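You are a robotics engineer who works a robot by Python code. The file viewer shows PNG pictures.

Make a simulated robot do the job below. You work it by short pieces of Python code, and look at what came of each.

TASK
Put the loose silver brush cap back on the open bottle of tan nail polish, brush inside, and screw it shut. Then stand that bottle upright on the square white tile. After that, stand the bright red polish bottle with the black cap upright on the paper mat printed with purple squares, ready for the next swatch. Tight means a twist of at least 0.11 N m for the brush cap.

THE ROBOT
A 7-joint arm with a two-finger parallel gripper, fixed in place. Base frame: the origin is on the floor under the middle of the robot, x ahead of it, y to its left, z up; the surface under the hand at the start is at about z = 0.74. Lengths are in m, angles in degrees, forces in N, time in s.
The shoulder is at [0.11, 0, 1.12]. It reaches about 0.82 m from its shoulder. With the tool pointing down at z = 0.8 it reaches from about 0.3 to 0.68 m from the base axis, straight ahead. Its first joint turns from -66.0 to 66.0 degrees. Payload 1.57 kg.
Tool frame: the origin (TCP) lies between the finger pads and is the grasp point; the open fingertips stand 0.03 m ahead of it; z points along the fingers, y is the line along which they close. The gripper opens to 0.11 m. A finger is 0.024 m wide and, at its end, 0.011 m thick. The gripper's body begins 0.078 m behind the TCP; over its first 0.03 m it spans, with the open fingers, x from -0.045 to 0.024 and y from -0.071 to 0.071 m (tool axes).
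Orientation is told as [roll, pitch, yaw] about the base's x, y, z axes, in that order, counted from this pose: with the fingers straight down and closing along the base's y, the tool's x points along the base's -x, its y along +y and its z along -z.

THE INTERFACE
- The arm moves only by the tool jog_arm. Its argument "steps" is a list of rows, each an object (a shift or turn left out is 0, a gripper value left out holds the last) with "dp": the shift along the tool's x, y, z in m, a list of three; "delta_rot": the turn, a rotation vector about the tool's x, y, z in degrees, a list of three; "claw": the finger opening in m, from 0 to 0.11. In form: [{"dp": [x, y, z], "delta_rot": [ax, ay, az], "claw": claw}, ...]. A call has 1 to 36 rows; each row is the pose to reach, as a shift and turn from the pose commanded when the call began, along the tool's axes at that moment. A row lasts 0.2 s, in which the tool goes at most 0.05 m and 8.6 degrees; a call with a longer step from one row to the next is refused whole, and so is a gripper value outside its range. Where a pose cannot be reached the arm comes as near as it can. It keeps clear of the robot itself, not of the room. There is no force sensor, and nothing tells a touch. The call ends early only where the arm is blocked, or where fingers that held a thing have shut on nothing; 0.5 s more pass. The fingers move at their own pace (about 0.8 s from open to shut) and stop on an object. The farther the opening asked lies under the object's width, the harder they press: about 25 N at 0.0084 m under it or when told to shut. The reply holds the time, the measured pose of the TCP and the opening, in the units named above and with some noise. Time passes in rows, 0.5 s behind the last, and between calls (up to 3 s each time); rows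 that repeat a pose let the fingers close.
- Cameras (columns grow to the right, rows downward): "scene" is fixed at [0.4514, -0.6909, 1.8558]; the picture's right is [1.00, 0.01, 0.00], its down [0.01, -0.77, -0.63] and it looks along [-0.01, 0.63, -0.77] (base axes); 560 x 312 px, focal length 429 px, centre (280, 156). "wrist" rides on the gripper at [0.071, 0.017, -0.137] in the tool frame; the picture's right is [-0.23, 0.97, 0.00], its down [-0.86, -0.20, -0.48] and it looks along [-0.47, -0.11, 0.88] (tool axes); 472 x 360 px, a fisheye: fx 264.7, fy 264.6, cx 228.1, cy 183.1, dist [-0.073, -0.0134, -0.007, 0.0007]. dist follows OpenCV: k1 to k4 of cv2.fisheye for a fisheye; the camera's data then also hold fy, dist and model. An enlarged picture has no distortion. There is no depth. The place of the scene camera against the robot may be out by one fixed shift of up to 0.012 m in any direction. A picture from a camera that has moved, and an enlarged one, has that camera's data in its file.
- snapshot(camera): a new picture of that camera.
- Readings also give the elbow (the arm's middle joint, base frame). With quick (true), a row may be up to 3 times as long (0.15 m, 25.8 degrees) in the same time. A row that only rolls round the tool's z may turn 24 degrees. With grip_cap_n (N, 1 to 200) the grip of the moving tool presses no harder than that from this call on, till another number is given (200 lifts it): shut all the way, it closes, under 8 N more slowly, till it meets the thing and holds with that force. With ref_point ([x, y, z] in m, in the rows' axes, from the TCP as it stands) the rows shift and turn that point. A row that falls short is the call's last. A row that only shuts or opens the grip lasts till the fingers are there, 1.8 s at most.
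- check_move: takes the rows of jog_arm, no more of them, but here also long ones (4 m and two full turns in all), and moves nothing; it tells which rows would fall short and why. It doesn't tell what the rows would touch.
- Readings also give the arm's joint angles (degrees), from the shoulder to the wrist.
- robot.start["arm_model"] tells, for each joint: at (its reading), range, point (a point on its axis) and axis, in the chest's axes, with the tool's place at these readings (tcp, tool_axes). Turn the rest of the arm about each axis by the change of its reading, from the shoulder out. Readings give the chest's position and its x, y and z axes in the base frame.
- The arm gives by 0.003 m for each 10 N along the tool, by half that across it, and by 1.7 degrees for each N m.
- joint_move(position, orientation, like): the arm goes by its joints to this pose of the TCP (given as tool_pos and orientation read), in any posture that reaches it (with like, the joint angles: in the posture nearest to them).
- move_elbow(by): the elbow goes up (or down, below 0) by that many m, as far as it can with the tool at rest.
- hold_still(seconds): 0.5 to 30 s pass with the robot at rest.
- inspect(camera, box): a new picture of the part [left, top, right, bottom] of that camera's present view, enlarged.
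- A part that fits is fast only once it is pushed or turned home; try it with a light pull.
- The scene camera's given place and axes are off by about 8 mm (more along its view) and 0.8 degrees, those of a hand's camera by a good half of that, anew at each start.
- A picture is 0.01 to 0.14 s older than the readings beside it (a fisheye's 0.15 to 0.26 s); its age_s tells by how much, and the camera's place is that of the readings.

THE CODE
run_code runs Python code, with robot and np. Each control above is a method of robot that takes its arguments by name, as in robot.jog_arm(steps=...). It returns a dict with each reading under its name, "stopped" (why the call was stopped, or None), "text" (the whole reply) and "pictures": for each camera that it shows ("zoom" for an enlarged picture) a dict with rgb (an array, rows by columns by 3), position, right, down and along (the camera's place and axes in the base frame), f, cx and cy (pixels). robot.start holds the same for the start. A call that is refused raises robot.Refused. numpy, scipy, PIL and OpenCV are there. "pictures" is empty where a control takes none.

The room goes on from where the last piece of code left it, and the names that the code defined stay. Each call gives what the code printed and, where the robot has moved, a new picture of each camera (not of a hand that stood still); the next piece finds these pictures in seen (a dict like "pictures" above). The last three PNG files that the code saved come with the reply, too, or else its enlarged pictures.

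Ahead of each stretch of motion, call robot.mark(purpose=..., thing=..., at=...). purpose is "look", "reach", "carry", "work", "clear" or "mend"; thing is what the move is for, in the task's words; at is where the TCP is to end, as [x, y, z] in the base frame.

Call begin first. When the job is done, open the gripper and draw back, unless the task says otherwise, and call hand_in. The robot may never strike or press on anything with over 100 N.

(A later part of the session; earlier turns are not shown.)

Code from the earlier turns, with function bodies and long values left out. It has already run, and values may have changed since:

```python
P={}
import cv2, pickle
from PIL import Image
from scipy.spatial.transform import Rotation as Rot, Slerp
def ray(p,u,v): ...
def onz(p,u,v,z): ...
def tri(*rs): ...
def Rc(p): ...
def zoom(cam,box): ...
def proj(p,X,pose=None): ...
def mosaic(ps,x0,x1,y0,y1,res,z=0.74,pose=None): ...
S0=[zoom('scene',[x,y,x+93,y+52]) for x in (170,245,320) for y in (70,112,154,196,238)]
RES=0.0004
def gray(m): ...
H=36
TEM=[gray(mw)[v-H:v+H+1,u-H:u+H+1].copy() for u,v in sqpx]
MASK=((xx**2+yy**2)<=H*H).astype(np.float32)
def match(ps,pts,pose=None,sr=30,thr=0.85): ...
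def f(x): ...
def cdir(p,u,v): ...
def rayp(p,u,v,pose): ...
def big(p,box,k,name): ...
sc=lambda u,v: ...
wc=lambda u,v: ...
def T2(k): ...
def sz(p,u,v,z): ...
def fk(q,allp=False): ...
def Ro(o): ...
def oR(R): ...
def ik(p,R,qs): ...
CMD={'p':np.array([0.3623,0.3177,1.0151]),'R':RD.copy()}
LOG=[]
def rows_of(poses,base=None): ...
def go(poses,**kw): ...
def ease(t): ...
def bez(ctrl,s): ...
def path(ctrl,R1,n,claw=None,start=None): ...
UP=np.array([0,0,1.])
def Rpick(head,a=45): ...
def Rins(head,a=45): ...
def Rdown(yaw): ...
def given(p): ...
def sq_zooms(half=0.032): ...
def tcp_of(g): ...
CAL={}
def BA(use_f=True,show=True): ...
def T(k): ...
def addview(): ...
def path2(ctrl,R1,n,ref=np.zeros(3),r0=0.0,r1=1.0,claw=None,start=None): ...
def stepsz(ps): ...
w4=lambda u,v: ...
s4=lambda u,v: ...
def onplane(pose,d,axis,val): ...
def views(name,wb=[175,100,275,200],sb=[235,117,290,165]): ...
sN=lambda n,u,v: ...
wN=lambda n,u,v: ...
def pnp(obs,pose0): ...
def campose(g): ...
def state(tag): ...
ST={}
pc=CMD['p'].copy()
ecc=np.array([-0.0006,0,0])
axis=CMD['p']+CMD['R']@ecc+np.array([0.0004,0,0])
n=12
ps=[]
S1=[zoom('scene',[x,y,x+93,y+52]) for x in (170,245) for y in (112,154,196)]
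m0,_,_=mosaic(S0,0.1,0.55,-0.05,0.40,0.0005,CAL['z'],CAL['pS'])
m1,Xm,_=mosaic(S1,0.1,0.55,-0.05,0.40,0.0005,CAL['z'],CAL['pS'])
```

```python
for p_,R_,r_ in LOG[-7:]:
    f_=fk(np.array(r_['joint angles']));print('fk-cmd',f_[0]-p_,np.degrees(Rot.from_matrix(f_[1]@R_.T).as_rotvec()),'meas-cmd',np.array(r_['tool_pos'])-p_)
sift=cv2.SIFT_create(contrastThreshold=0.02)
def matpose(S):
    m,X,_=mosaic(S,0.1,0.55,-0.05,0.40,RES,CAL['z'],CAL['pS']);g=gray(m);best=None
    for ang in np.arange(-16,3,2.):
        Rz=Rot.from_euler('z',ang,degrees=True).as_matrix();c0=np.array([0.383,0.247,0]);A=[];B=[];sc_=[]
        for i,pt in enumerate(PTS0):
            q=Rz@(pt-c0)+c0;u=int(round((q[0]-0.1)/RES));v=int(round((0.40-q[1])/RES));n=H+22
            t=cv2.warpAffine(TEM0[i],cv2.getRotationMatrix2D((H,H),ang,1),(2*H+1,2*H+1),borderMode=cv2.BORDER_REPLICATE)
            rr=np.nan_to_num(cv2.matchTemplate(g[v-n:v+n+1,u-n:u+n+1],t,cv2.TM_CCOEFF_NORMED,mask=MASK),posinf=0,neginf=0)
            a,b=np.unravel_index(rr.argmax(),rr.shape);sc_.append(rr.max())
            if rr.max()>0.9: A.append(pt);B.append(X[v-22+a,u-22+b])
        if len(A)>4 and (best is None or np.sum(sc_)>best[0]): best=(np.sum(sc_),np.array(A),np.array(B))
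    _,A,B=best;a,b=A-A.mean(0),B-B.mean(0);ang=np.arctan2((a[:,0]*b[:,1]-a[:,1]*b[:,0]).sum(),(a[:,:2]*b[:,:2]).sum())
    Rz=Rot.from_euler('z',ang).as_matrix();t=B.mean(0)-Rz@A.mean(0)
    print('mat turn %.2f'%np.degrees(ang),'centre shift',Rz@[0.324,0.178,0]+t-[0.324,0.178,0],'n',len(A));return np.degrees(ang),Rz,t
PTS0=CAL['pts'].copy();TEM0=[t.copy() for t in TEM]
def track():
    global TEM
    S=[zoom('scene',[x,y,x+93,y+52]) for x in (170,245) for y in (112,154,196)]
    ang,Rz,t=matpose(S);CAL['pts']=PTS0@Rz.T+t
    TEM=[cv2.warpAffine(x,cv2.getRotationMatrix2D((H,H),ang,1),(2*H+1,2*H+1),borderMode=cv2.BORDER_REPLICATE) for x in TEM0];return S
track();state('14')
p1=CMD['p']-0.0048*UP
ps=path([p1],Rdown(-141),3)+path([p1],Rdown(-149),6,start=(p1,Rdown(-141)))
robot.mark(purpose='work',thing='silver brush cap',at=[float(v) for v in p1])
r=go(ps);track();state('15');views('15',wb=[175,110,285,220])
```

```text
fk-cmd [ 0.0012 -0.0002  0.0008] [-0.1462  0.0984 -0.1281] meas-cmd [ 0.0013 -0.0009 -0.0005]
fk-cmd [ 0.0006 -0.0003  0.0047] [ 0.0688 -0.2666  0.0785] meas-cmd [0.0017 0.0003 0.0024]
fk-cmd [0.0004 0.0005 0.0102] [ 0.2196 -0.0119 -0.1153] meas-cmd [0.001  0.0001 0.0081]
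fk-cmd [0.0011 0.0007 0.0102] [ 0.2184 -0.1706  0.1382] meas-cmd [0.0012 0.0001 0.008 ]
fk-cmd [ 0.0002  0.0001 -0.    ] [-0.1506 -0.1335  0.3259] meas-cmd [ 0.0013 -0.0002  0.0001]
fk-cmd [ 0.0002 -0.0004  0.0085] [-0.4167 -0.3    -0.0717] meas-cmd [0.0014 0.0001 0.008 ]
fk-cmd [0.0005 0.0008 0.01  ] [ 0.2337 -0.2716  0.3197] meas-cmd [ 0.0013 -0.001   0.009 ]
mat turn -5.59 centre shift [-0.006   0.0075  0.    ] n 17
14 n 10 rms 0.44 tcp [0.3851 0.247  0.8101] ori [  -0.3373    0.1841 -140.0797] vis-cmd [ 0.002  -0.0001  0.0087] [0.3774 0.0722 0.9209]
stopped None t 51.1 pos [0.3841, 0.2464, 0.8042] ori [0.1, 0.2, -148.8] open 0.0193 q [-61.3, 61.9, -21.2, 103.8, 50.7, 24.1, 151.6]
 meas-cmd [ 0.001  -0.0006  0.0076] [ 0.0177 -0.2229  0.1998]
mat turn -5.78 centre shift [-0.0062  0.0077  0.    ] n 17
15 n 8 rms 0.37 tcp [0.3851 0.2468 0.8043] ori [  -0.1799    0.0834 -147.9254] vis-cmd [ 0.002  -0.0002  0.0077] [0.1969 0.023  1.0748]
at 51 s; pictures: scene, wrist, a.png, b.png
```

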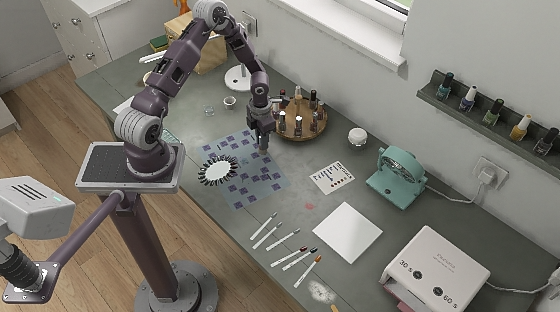

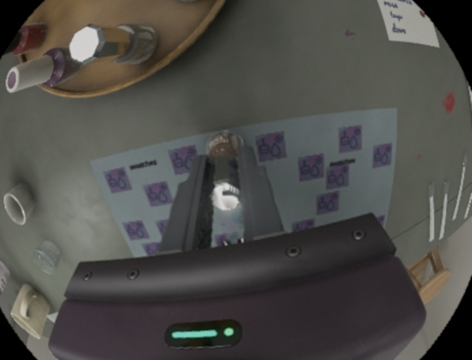

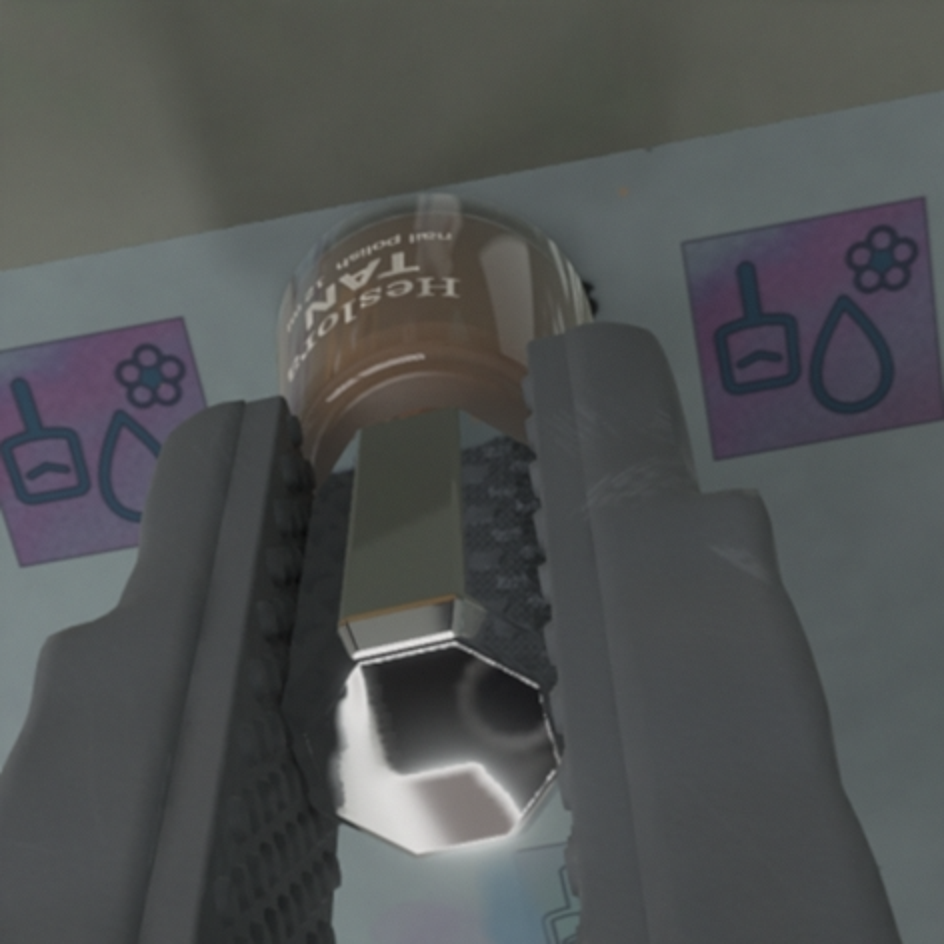

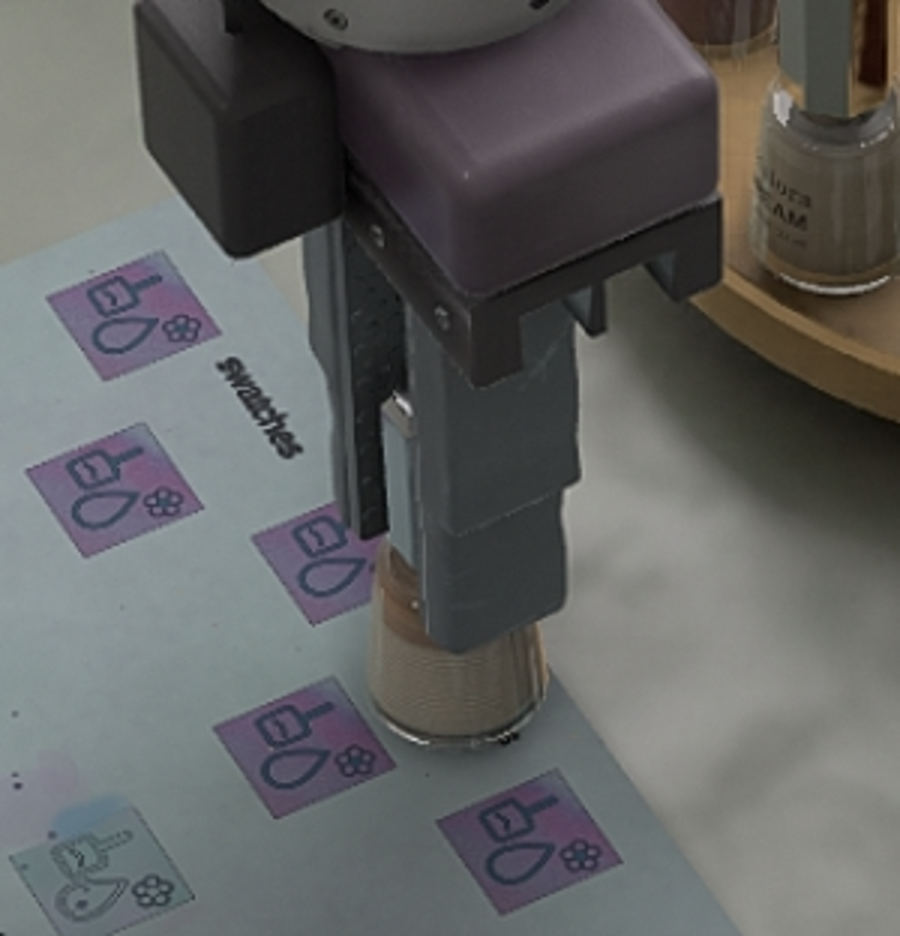

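```python
r=robot.hold_still(seconds=0.5);print(r['text'])
track();state('16');views('16',wb=[175,110,285,220])
def unroll(tag,ax):
    th=np.radians(np.arange(-70,70,0.25));zz=np.arange(0.768,0.741,-0.00007);TH,Z=np.meshgrid(th,zz)
    c=ST[tag]['c'];p,R=ST[tag]['t'];h0=np.arctan2(R[1,0],R[0,0]);rr=0.0153-(Z-0.742)*0.085
    X=np.stack([ax[0]+rr*np.cos(TH+h0),ax[1]+rr*np.sin(TH+h0),Z],-1);uv=(proj(P['w'+tag],X,c)-.5).astype(np.float32)
    return cv2.remap(P['w'+tag]['rgb'],uv[...,0],uv[...,1],cv2.INTER_CUBIC)
U={}
for tag in ('13','14','15','16'):
    p,R=ST[tag]['t'];U[tag]=unroll(tag,p+R@np.array([-0.001,0,0.055]))
t=gray(U['14'])[80:330,250:450]
for tag in U:
    rr=cv2.matchTemplate(gray(U[tag]),t,cv2.TM_CCOEFF_NORMED);a,b=np.unravel_index(rr.argmax(),rr.shape);print(tag,rr.max(),a-80,(b-250)*.25)
Image.fromarray(np.vstack([np.hstack([U['13'],U['14']]),np.hstack([U['15'],U['16']])])).save('c.png')
```

```text
t: 51.6
tool_pos: [0.3841, 0.2463, 0.8042]
orientation: [0.0, 0.2, -148.8]
opening: 0.0193
joint angles: [-61.3, 61.9, -21.2, 103.8, 50.7, 24.2, 151.7]
elbow: [0.2661, 0.2646, 1.2553]
chest position: [0.109, 0.0005, 1.1211]
chest axes: [[1.0, 0.0, 0.0002], [0.0, 1.0, 0.0001], [-0.0002, -0.0001, 1.0]]
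mat turn -5.78 centre shift [-0.0062  0.0077  0.    ] n 17
16 n 8 rms 0.48 tcp [0.3849 0.247  0.8042] ori [   0.0643   -0.0235 -148.8198] vis-cmd [ 0.0018 -0.      0.0076] [-0.0672 -0.0131  0.1802]
13 0.91051537 0 -28.5
14 1.0 0 0.0
15 0.9745422 -2 2.25
16 0.96954757 0 2.5
at 52 s; pictures: scene, wrist, a.png, b.png, c.png
```

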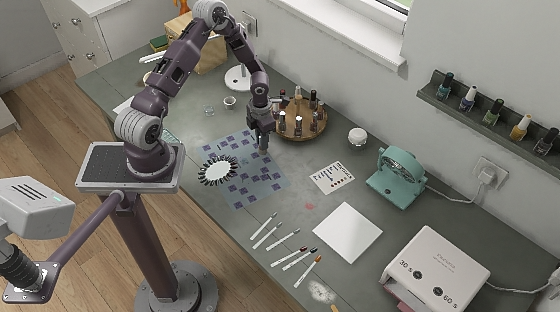

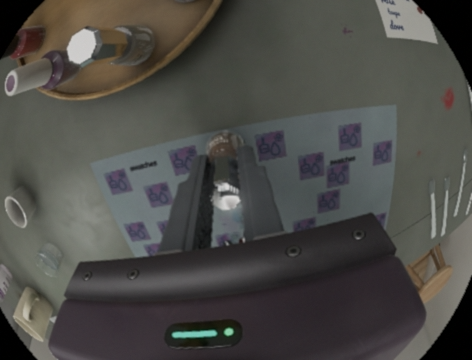

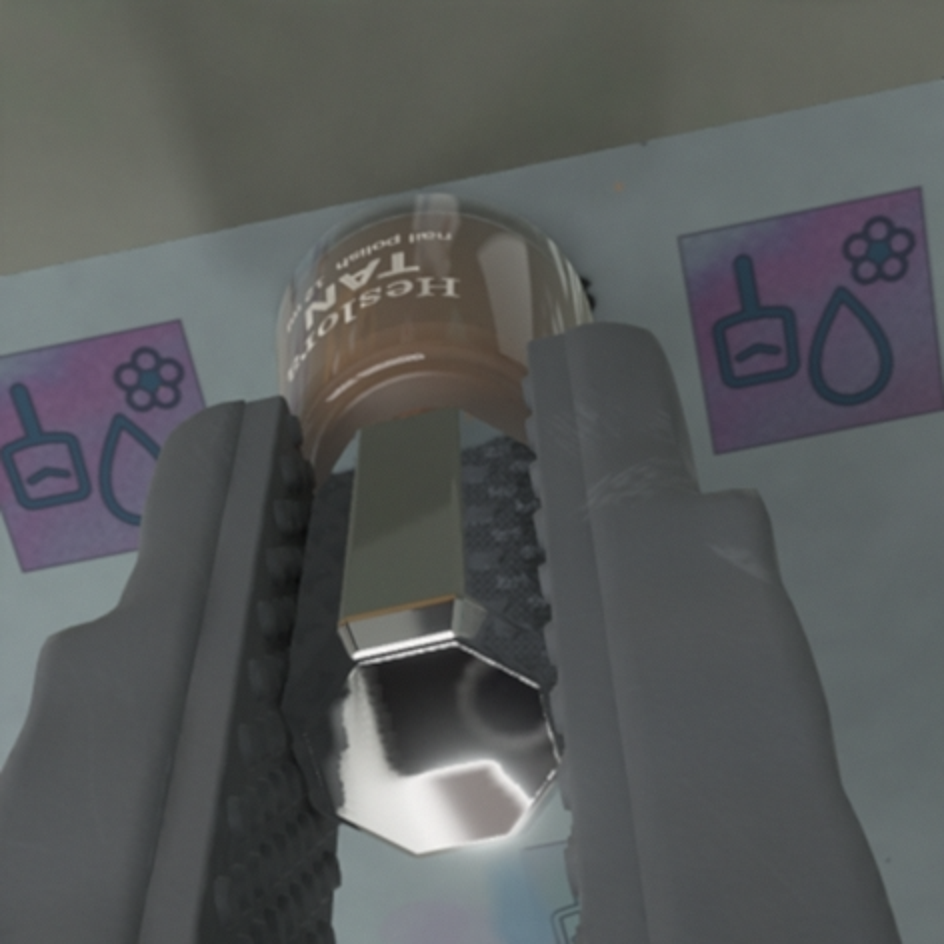

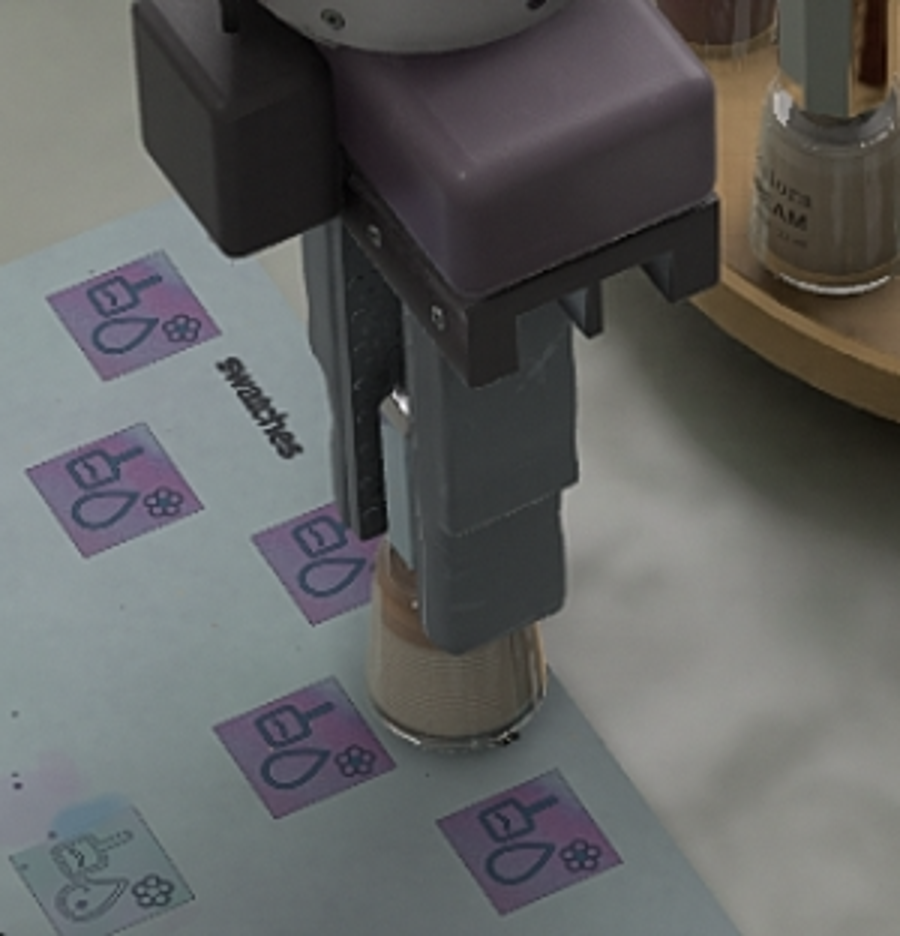

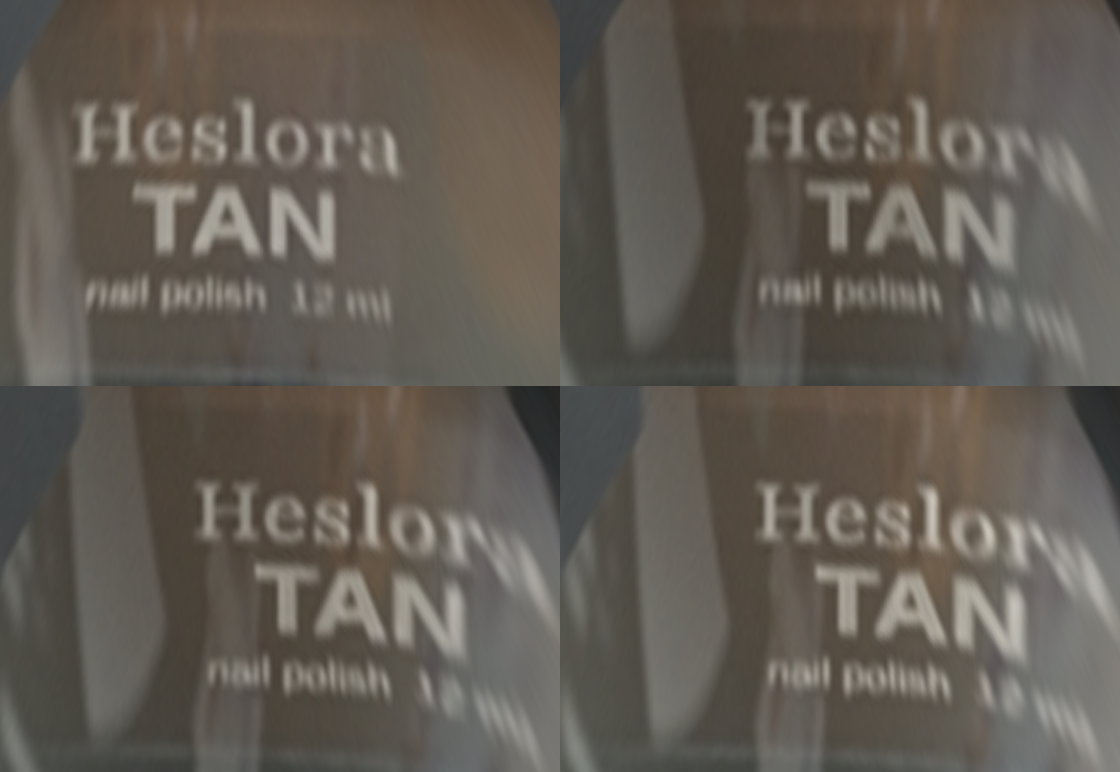

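```python
p1=CMD['p']+0.010*UP
robot.mark(purpose='carry',thing='bottle of tan nail polish',at=[float(v) for v in p1])
r=go(path([p1],CMD['R'],4));r=robot.hold_still(seconds=0.5);print(r['text'])
track();state('17');views('17',wb=[175,110,285,220])
```

```text
stopped None t 52.7 pos [0.3848, 0.2481, 0.8047] ori [0.2, -0.1, -148.8] open 0.0193 q [-61.8, 62.0, -21.7, 103.6, 50.4, 24.8, 152.3]
 meas-cmd [ 0.0017  0.0011 -0.0019] [-0.2229 -0.0177  0.2002]
t: 53.2
tool_pos: [0.385, 0.2481, 0.8049]
orientation: [0.2, -0.1, -148.8]
opening: 0.0193
joint angles: [-61.8, 61.9, -21.7, 103.6, 50.4, 24.8, 152.3]
elbow: [0.2618, 0.2642, 1.2548]
chest position: [0.1092, 0.0006, 1.1211]
chest axes: [[1.0, 0.0, 0.0], [0.0, 1.0, 0.0], [0.0, 0.0, 1.0]]
mat turn -5.76 centre shift [-0.0062  0.0077  0.    ] n 17
17 n 8 rms 0.34 tcp [0.3849 0.2471 0.8052] ori [   0.1825   -0.167  -148.9109] vis-cmd [ 0.0018  0.     -0.0014] [-0.2424  0.0489  0.0894]
at 53 s; pictures: scene, wrist, a.png, b.png
```

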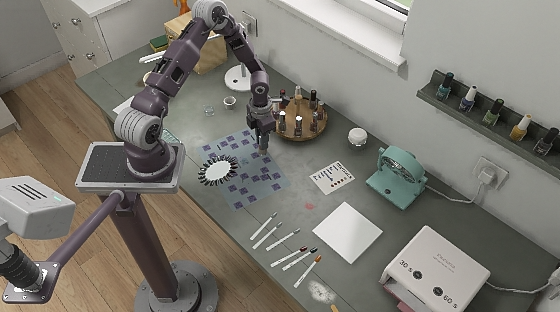

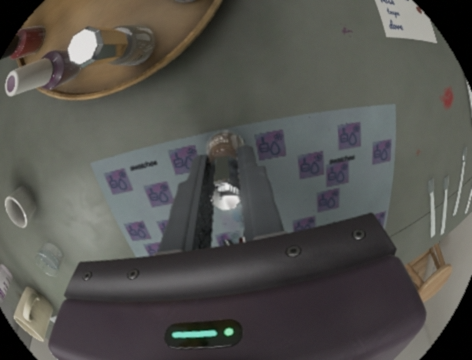

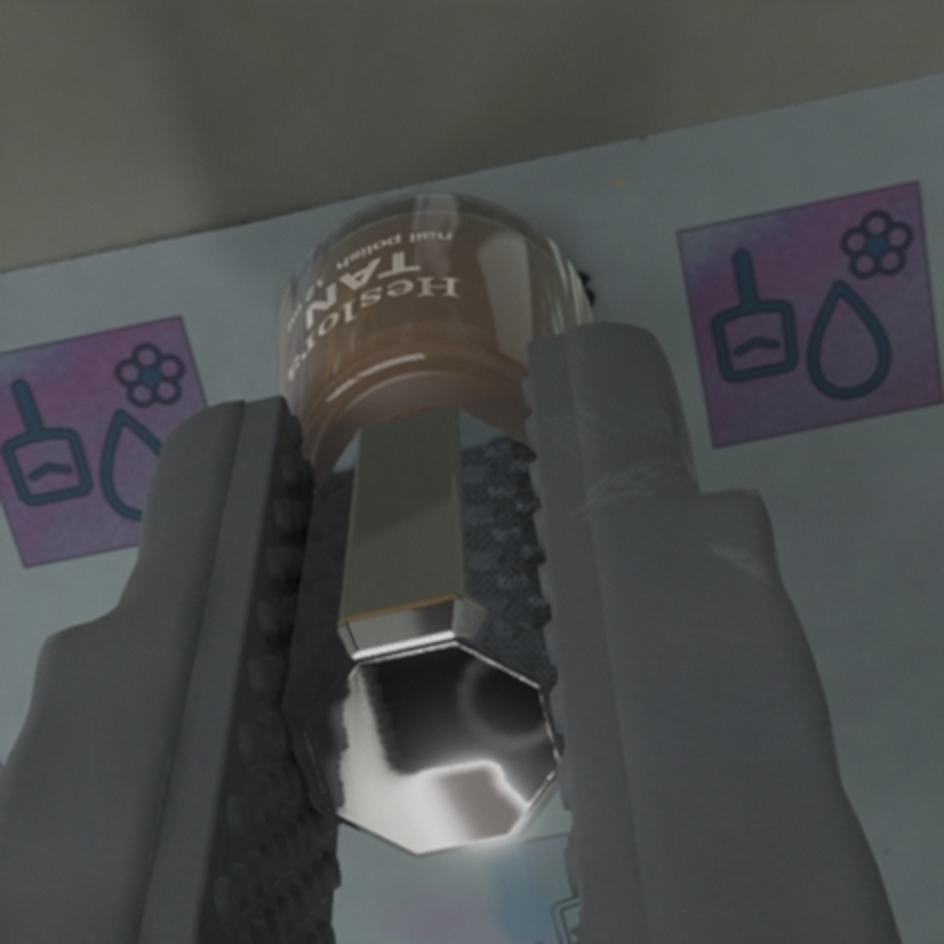

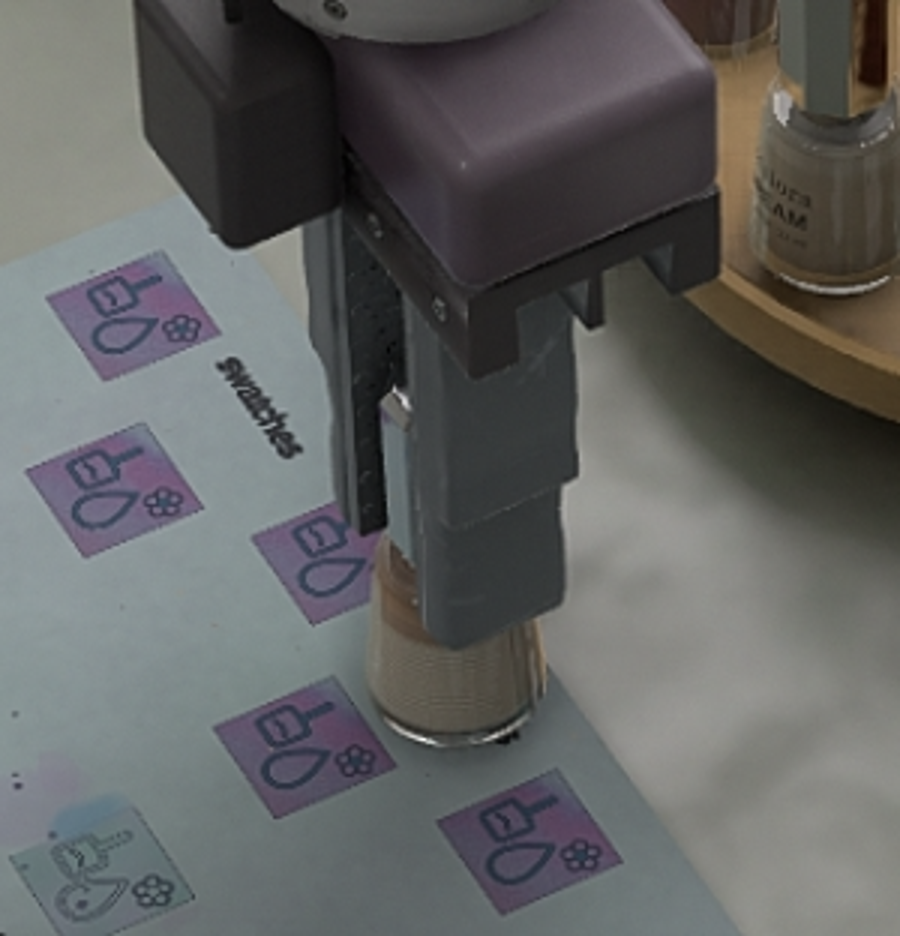

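```python
p0=CMD['p']-0.0015*UP;R0=CMD['R'].copy()
p1=np.array([0.3828,0.2468,0.852])
ps=[(p0,R0),(p0,R0,0.034)]
n=14
for i in range(1,n+1):
    s=ease(i/n);ps.append((p0+(p1-p0)*ease(min(1,i/10)),Rdown(-149+75*s),0.034 if i<12 else 0.010))
print(stepsz(ps))
robot.mark(purpose='reach',thing='silver brush cap',at=[float(v) for v in p1])
r=go(ps);state('18');views('18',wb=[175,95,285,205])
```

```text
(np.float64(0.007246671967087316), np.float64(8.344535023361802))
stopped None t 57.1 pos [0.3839, 0.2456, 0.8514] ori [0.1, 0.2, -74.2] open 0.0101 q [-53.4, 50.9, -6.5, 111.7, 16.5, 18.2, 107.8]
 meas-cmd [ 0.0011 -0.0012 -0.0006] [ 0.2197 -0.0414 -0.2002]
18 n 9 rms 0.29 tcp [0.3839 0.2459 0.8509] ori [ -0.01     0.2004 -75.0465] vis-cmd [ 0.0011 -0.0009 -0.0011] [ 0.1905  0.0632 -1.0465]
at 57 s; pictures: scene, wrist, a.png, b.png
```

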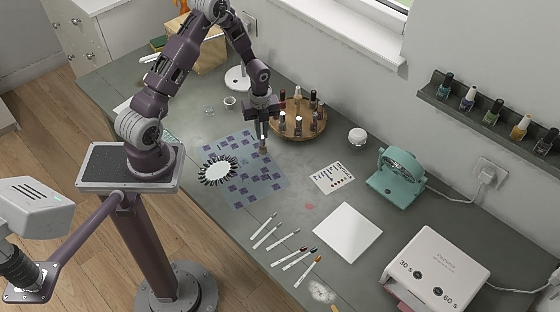

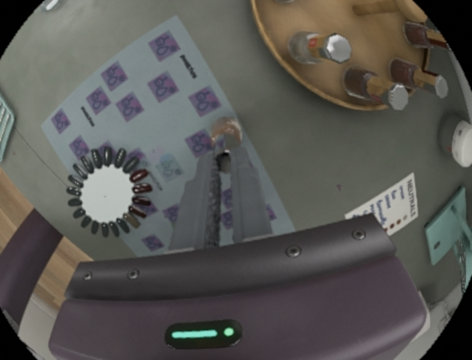

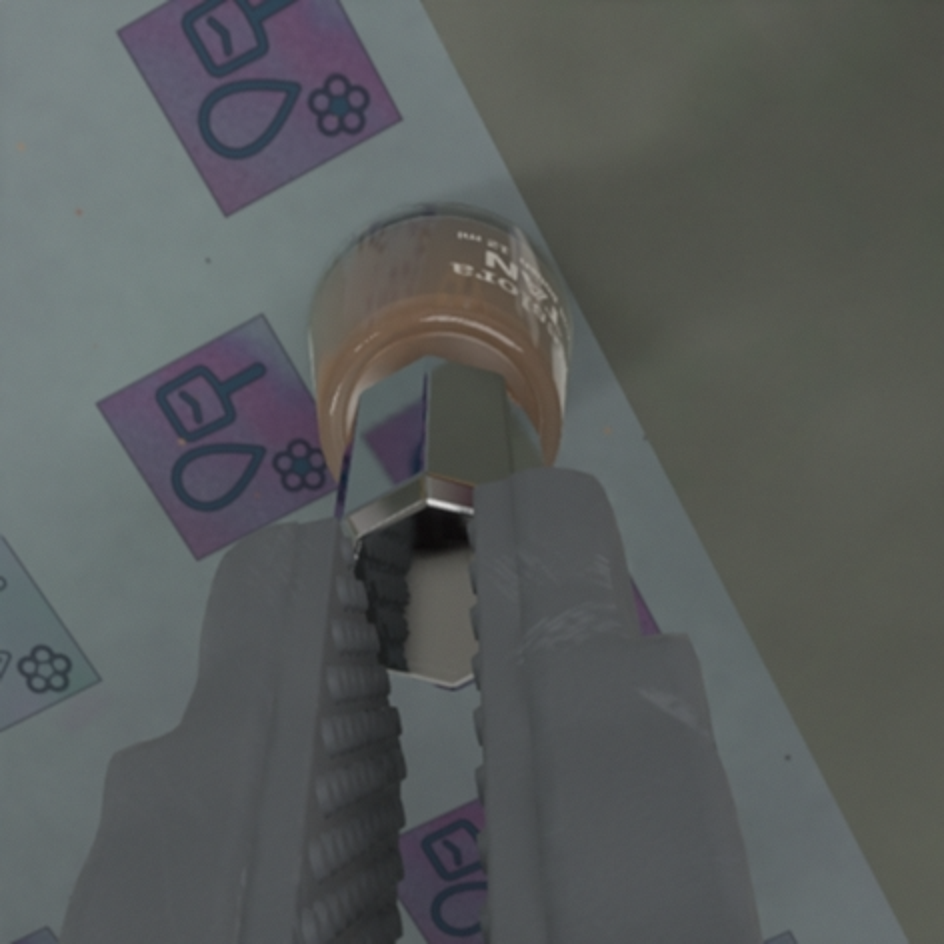

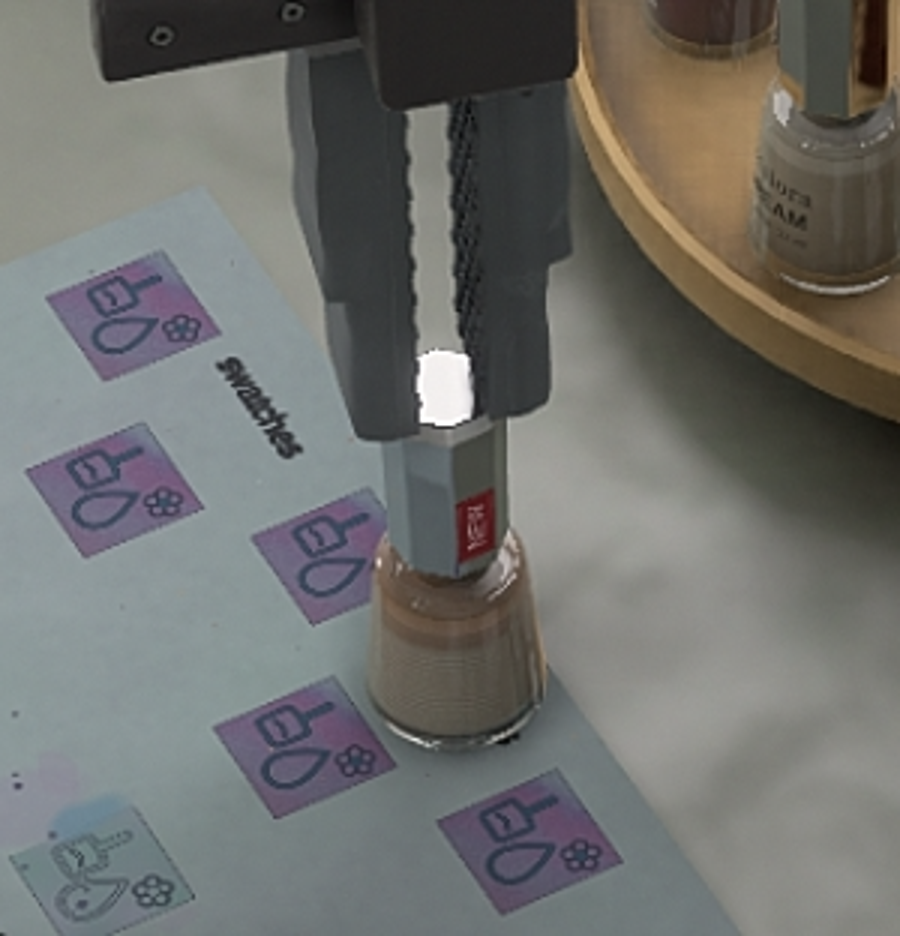

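```python
c=ST['18']['c'];p,R=ST['18']['t']
a,b=onplane(c,wN('18',428,503),2,0.8170),onplane(c,wN('18',456,684),2,0.8170);print(a,b,(a+b)/2,np.linalg.norm(a-b),'off',(a+b)/2-p)
print('scene',onplane(CAL['pS'],sN('18',444,388),2,0.8170))
print(tri((c[0],((a+b)/2-c[0])/np.linalg.norm((a+b)/2-c[0])),(CAL['pS'][0],CAL['pS'][1]@sN('18',444,388))))
```

```text
[0.383  0.2553 0.817 ] [0.3861 0.2377 0.817 ] [0.3845 0.2465 0.817 ] 0.017897021428042465 off [ 0.0006  0.0006 -0.0339]
scene [0.3846 0.2472 0.817 ]
(array([0.3846, 0.2467, 0.8175]), [0.0001, 0.0001])
at 57 s; pictures: none, as the robot has not moved
```

```python
pa=np.array([0.3835,0.2474,0.849]);pb=np.r_[pa[:2],0.830]
ps=path([pa],Rdown(-74),2)+path([pb],Rdown(-74),7,start=(pa,Rdown(-74)))+path([pb],Rdown(-84),5,start=(pb,Rdown(-74)))
robot.mark(purpose='work',thing='silver brush cap',at=[float(v) for v in pb])
r=go(ps);track();state('19');views('19',wb=[175,95,285,205])
```

```text
stopped stopped in row 9: the arm was blocked; the commanded pose is now the measured one t 59.1 pos [0.384, 0.2483, 0.8477] ori [-0.1, 0.1, -74.2] open 0.0101 q [-53.5, 51.6, -6.6, 111.0, 16.9, 18.3, 107.5]
 meas-cmd [0.0005 0.0009 0.0177] [0.0794 0.1172 9.8001]
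t: 59.1
tool_pos: [0.384, 0.2483, 0.8477]
orientation: [-0.1, 0.1, -74.2]
opening: 0.0101
joint angles: [-53.5, 51.6, -6.6, 111.0, 16.9, 18.3, 107.5]
elbow: [0.2828, 0.2239, 1.3102]
joints allow a turn about the tool's z of: [90.0, -360.0]
chest position: [0.1092, 0.0006, 1.1211]
chest axes: [[1.0, 0.0, 0.0], [0.0, 1.0, 0.0], [0.0, 0.0, 1.0]]
stopped in row 9: the arm was blocked; the commanded pose is now the measured one
mat turn -5.76 centre shift [-0.0062  0.0077  0.    ] n 17
19 n 8 rms 0.24 tcp [0.3846 0.2472 0.8476] ori [ -0.0502   0.1981 -74.367 ] vis-cmd [ 0.0011 -0.0002  0.0176] [0.1854 0.0866 9.6331]
at 59 s; pictures: scene, wrist, a.png, b.png
```

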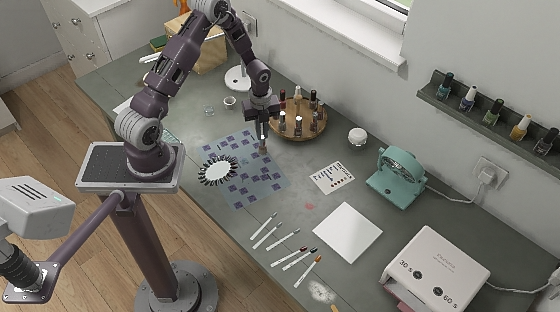

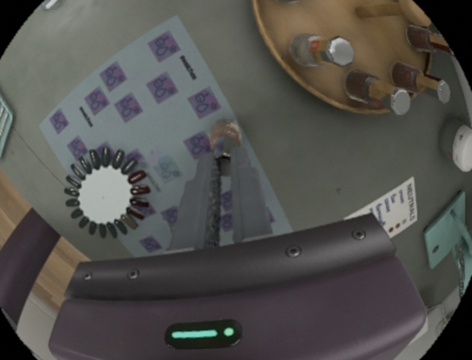

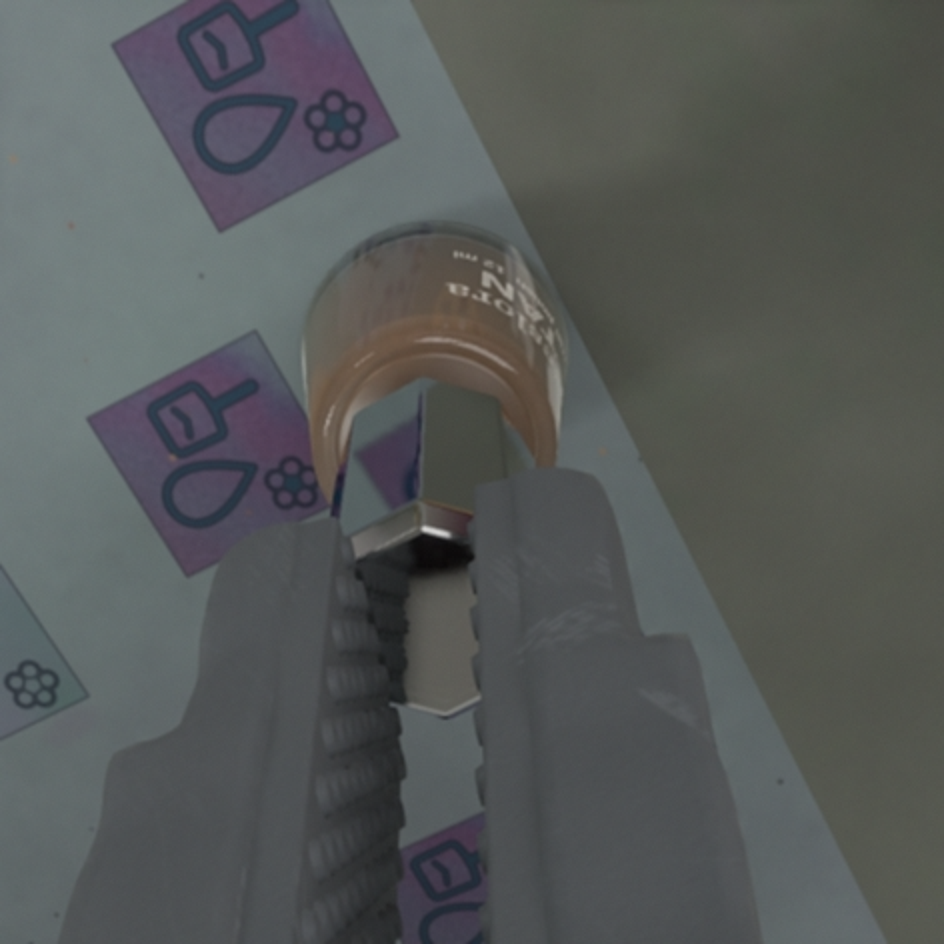

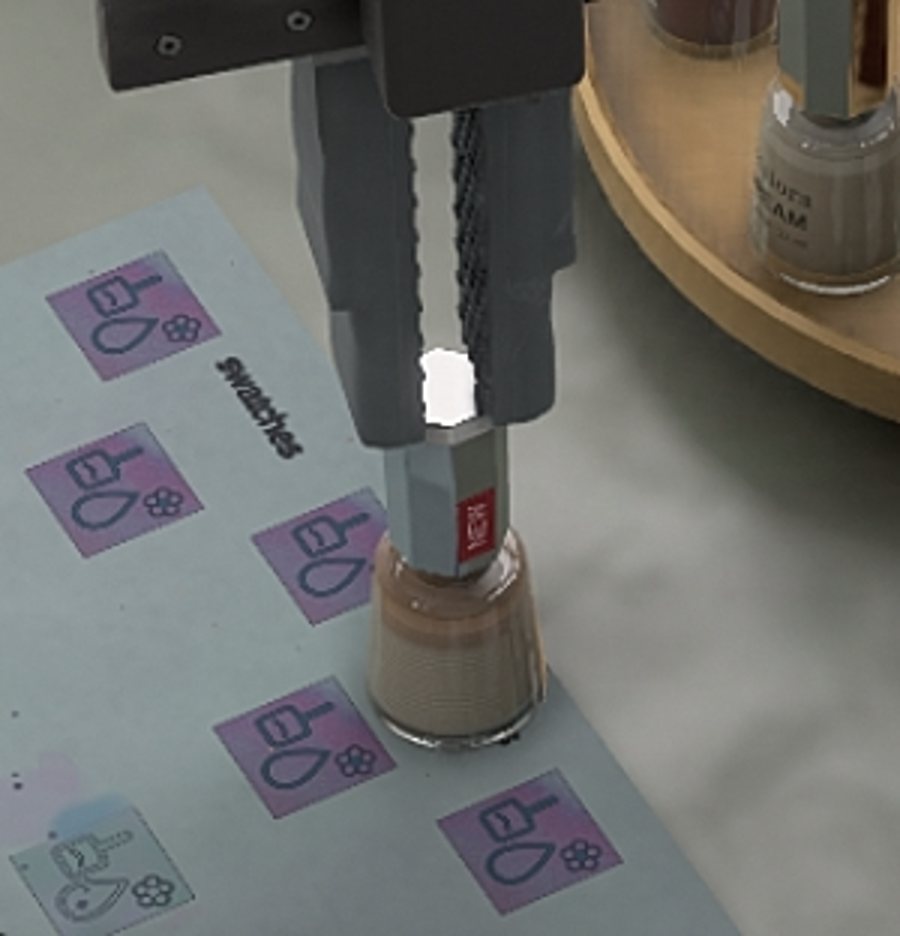

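```python
CMD['p']=np.array([0.3843,0.2476,0.8477]);CMD['R']=Ro([-0.05,0.1,-74.2])
pb=CMD['p']+np.array([-0.0002,-0.0002,-0.0138])
ps=path([pb],Rdown(-74.2),5)+path([pb],Rdown(-84.2),5,start=(pb,Rdown(-74.2)))
robot.mark(purpose='work',thing='silver brush cap',at=[float(v) for v in pb])
r=go(ps);track();state('20');views('20',wb=[175,95,285,205])
```

```text
stopped stopped in row 6: the arm was blocked; the commanded pose is now the measured one t 60.8 pos [0.3843, 0.2478, 0.8476] ori [0.0, 0.1, -74.2] open 0.0101 q [-53.5, 51.7, -6.7, 110.8, 17.1, 18.4, 107.3]
 meas-cmd [0.0002 0.0004 0.0137] [ 0.0984  0.0188 10.    ]
t: 60.8
tool_pos: [0.3843, 0.2478, 0.8476]
orientation: [0.0, 0.1, -74.2]
opening: 0.0101
joint angles: [-53.5, 51.7, -6.7, 110.8, 17.1, 18.4, 107.3]
elbow: [0.2804, 0.2266, 1.3051]
joints allow a turn about the tool's z of: [90.0, -360.0]
chest position: [0.1091, 0.0006, 1.1211]
chest axes: [[1.0, 0.0, 0.0001], [0.0, 1.0, 0.0], [-0.0001, 0.0, 1.0]]
stopped in row 6: the arm was blocked; the commanded pose is now the measured one
mat turn -5.76 centre shift [-0.0062  0.0077  0.    ] n 17
20 n 9 rms 0.26 tcp [0.3851 0.2472 0.8477] ori [ -0.0067   0.2891 -74.3579] vis-cmd [ 0.001  -0.0002  0.0138] [0.2831 0.0604 9.8421]
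at 61 s; pictures: scene, wrist, a.png, b.png
```

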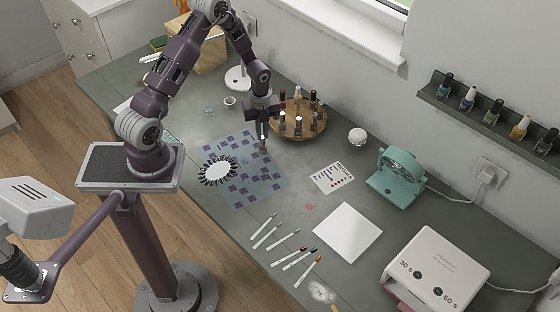

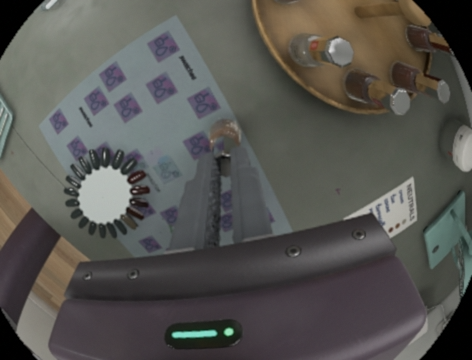

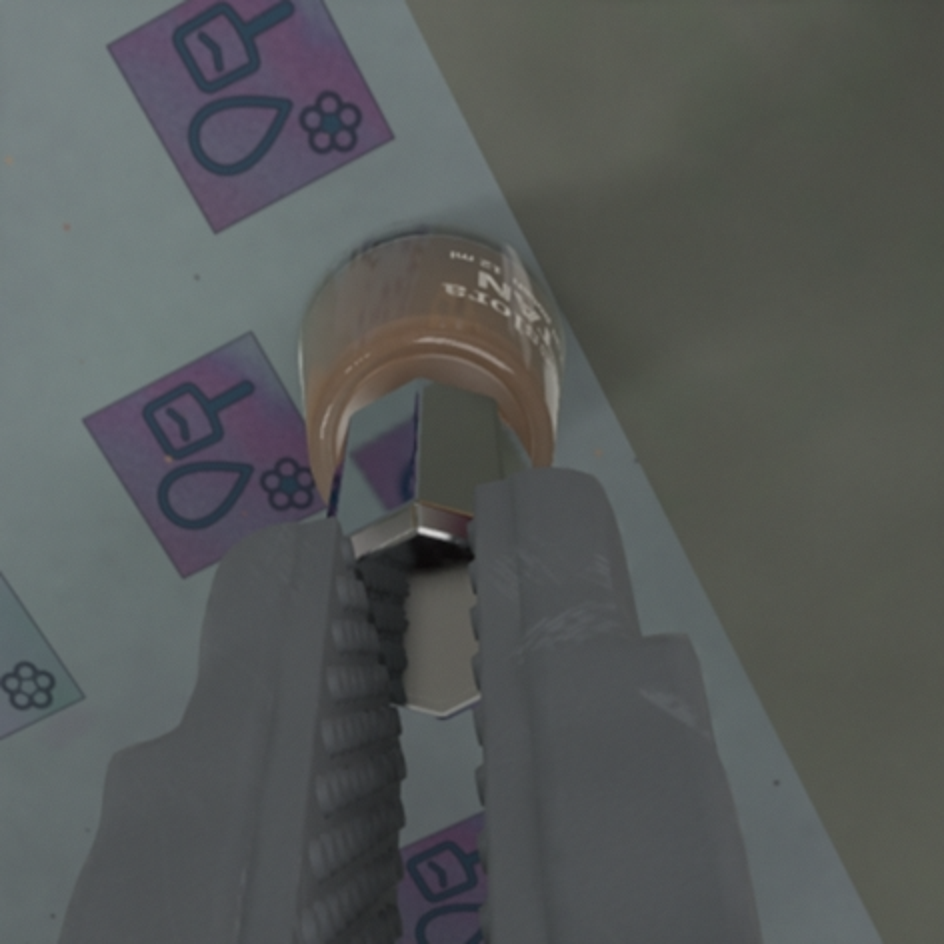

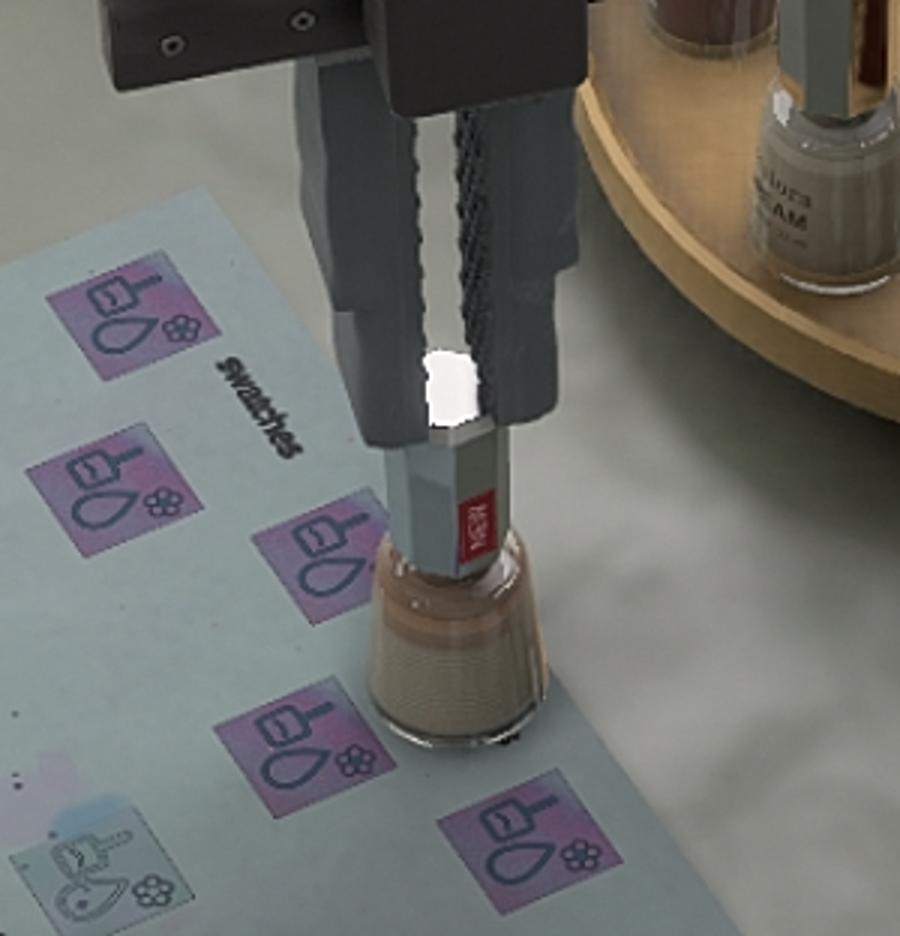

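```python
CMD['p']=np.array([0.3847,0.2475,0.8477]);CMD['R']=Ro([0,0.1,-74.2])
pa=CMD['p']+np.array([-0.0004,-0.0001,0])
ps=[(pa-g*0.001*UP,Rdown(-74.2-y)) for g,y in zip([3,7.5,10.3,11.2,11.2,11.2,11.2,11.2],[0,0,1,3.5,6.5,9,10.5,11])]
robot.mark(purpose='work',thing='silver brush cap',at=[float(v) for v in ps[-1][0]])
r=go(ps)
if not r['stopped']: r=robot.hold_still(seconds=0.5);print(r['stopped'],r['tool_pos'],r['orientation'],r['joint angles'])
track();state('21');views('21',wb=[175,95,285,205])
```

```text
stopped None t 62.8 pos [0.3847, 0.2475, 0.848] ori [0.2, 0.0, -84.6] open 0.0101 q [-55.0, 52.2, -9.0, 109.9, 21.7, 19.4, 113.5]
 meas-cmd [0.0004 0.0001 0.0115] [ 0.0178 -0.1992  0.6   ]
None [0.3847, 0.2474, 0.848] [0.2, 0.1, -84.7] [-55.0, 52.2, -9.0, 109.9, 21.8, 19.4, 113.6]
mat turn -5.93 centre shift [-0.0064  0.008   0.    ] n 17
21 n 8 rms 0.29 tcp [0.3855 0.2481 0.8471] ori [  0.1308   0.2981 -84.8583] vis-cmd [0.0012 0.0007 0.0106] [ 0.3083 -0.1045  0.3413]
at 63 s; pictures: scene, wrist, a.png, b.png
```

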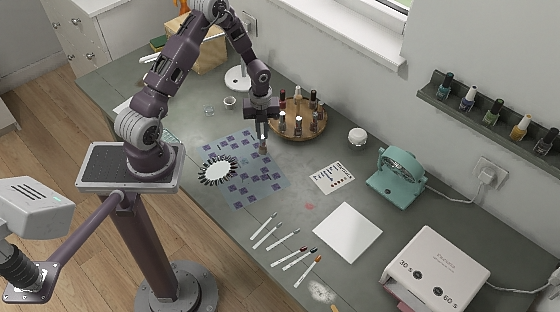

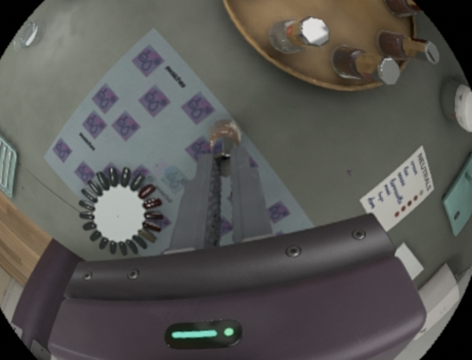

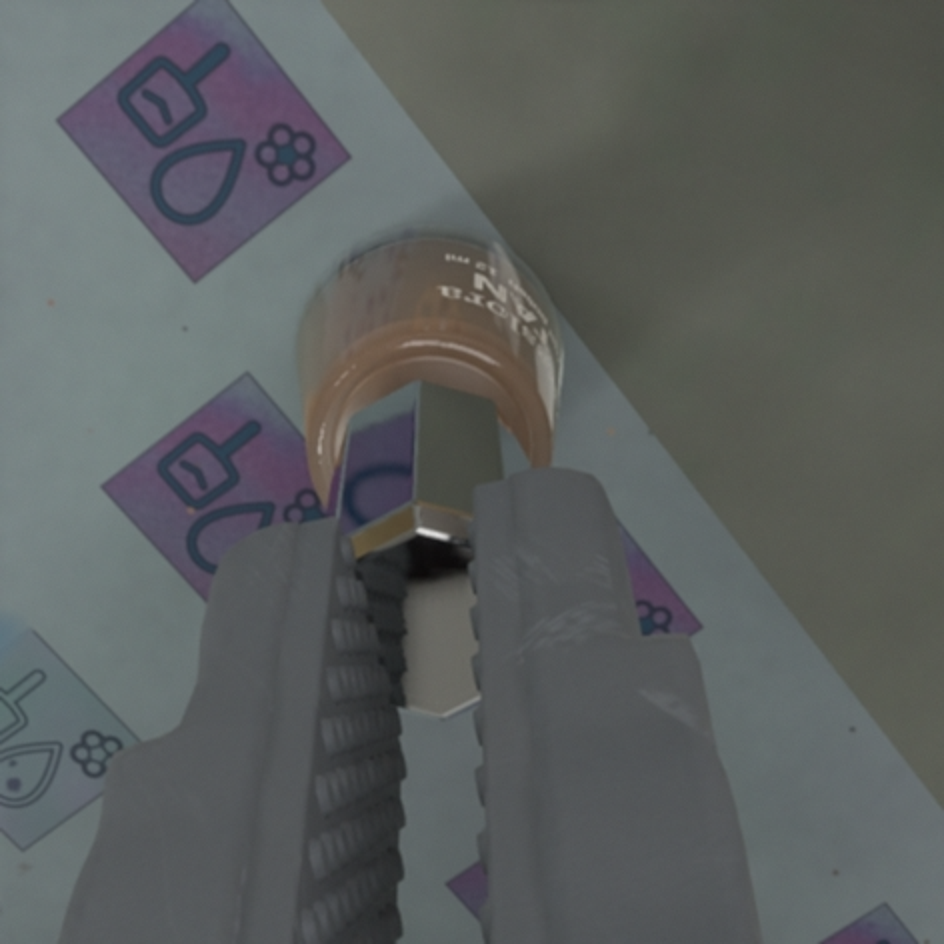

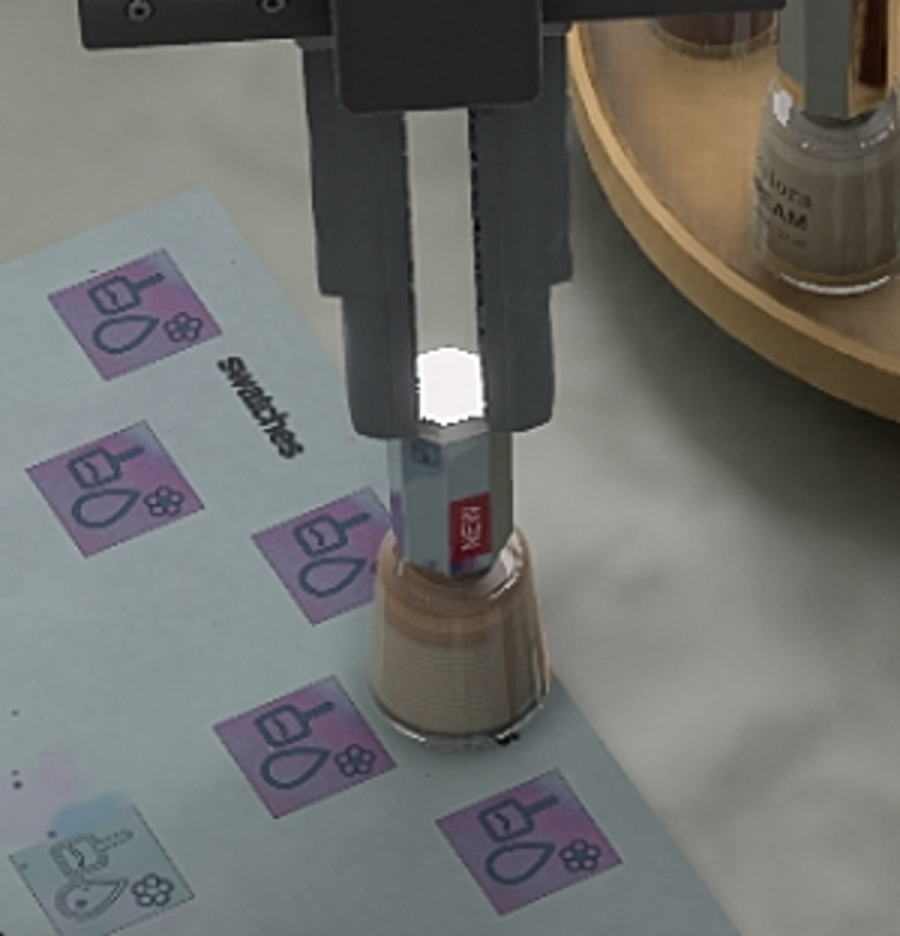

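```python
p1=CMD['p']+0.0135*UP
robot.mark(purpose='reach',thing='bottle of tan nail polish',at=[0.385,0.2475,0.815])
r=go(path([p1],CMD['R'],4)+[(p1,CMD['R'],0.034)])
state('22');views('22',wb=[175,95,285,205])
def relyaw(a,b):
    ks=[k for k in ST[a]['obs'] if k in ST[b]['obs']];out=[]
    for t in (a,b):
        c,tc,e=pnp({k:ST[t]['obs'][k] for k in ks},ST[t]['c']);out.append(tc[1])
    return np.degrees(Rot.from_matrix(out[1]@out[0].T).as_rotvec()),len(ks)
print(relyaw('21','22'),relyaw('16','17'),relyaw('20','21'))
for tag in ('18','20','21','22'):
    p,R=ST[tag]['t'];c=ST[tag]['c']
track();
```

```text
stopped None t 64.6 pos [0.3852, 0.2483, 0.8481] ori [0.1, 0.0, -85.4] open 0.0343 q [-55.3, 52.0, -9.4, 110.0, 22.1, 19.7, 114.0]
 meas-cmd [ 0.0009  0.0009 -0.0019] [ 0.0082 -0.0997 -0.2   ]
22 n 10 rms 0.30 tcp [0.385  0.2479 0.8481] ori [  0.0905  -0.0097 -85.5337] vis-cmd [ 0.0007  0.0005 -0.0019] [-0.0023 -0.091  -0.3337]
(array([-0.2557,  0.0434, -0.6722]), 7) (array([-0.1718,  0.0563, -0.1134]), 8) (array([  0.1009,  -0.1041, -10.3357]), 8)
mat turn -5.89 centre shift [-0.0063  0.0079  0.    ] n 17
at 65 s; pictures: scene, wrist, a.png, b.png
```

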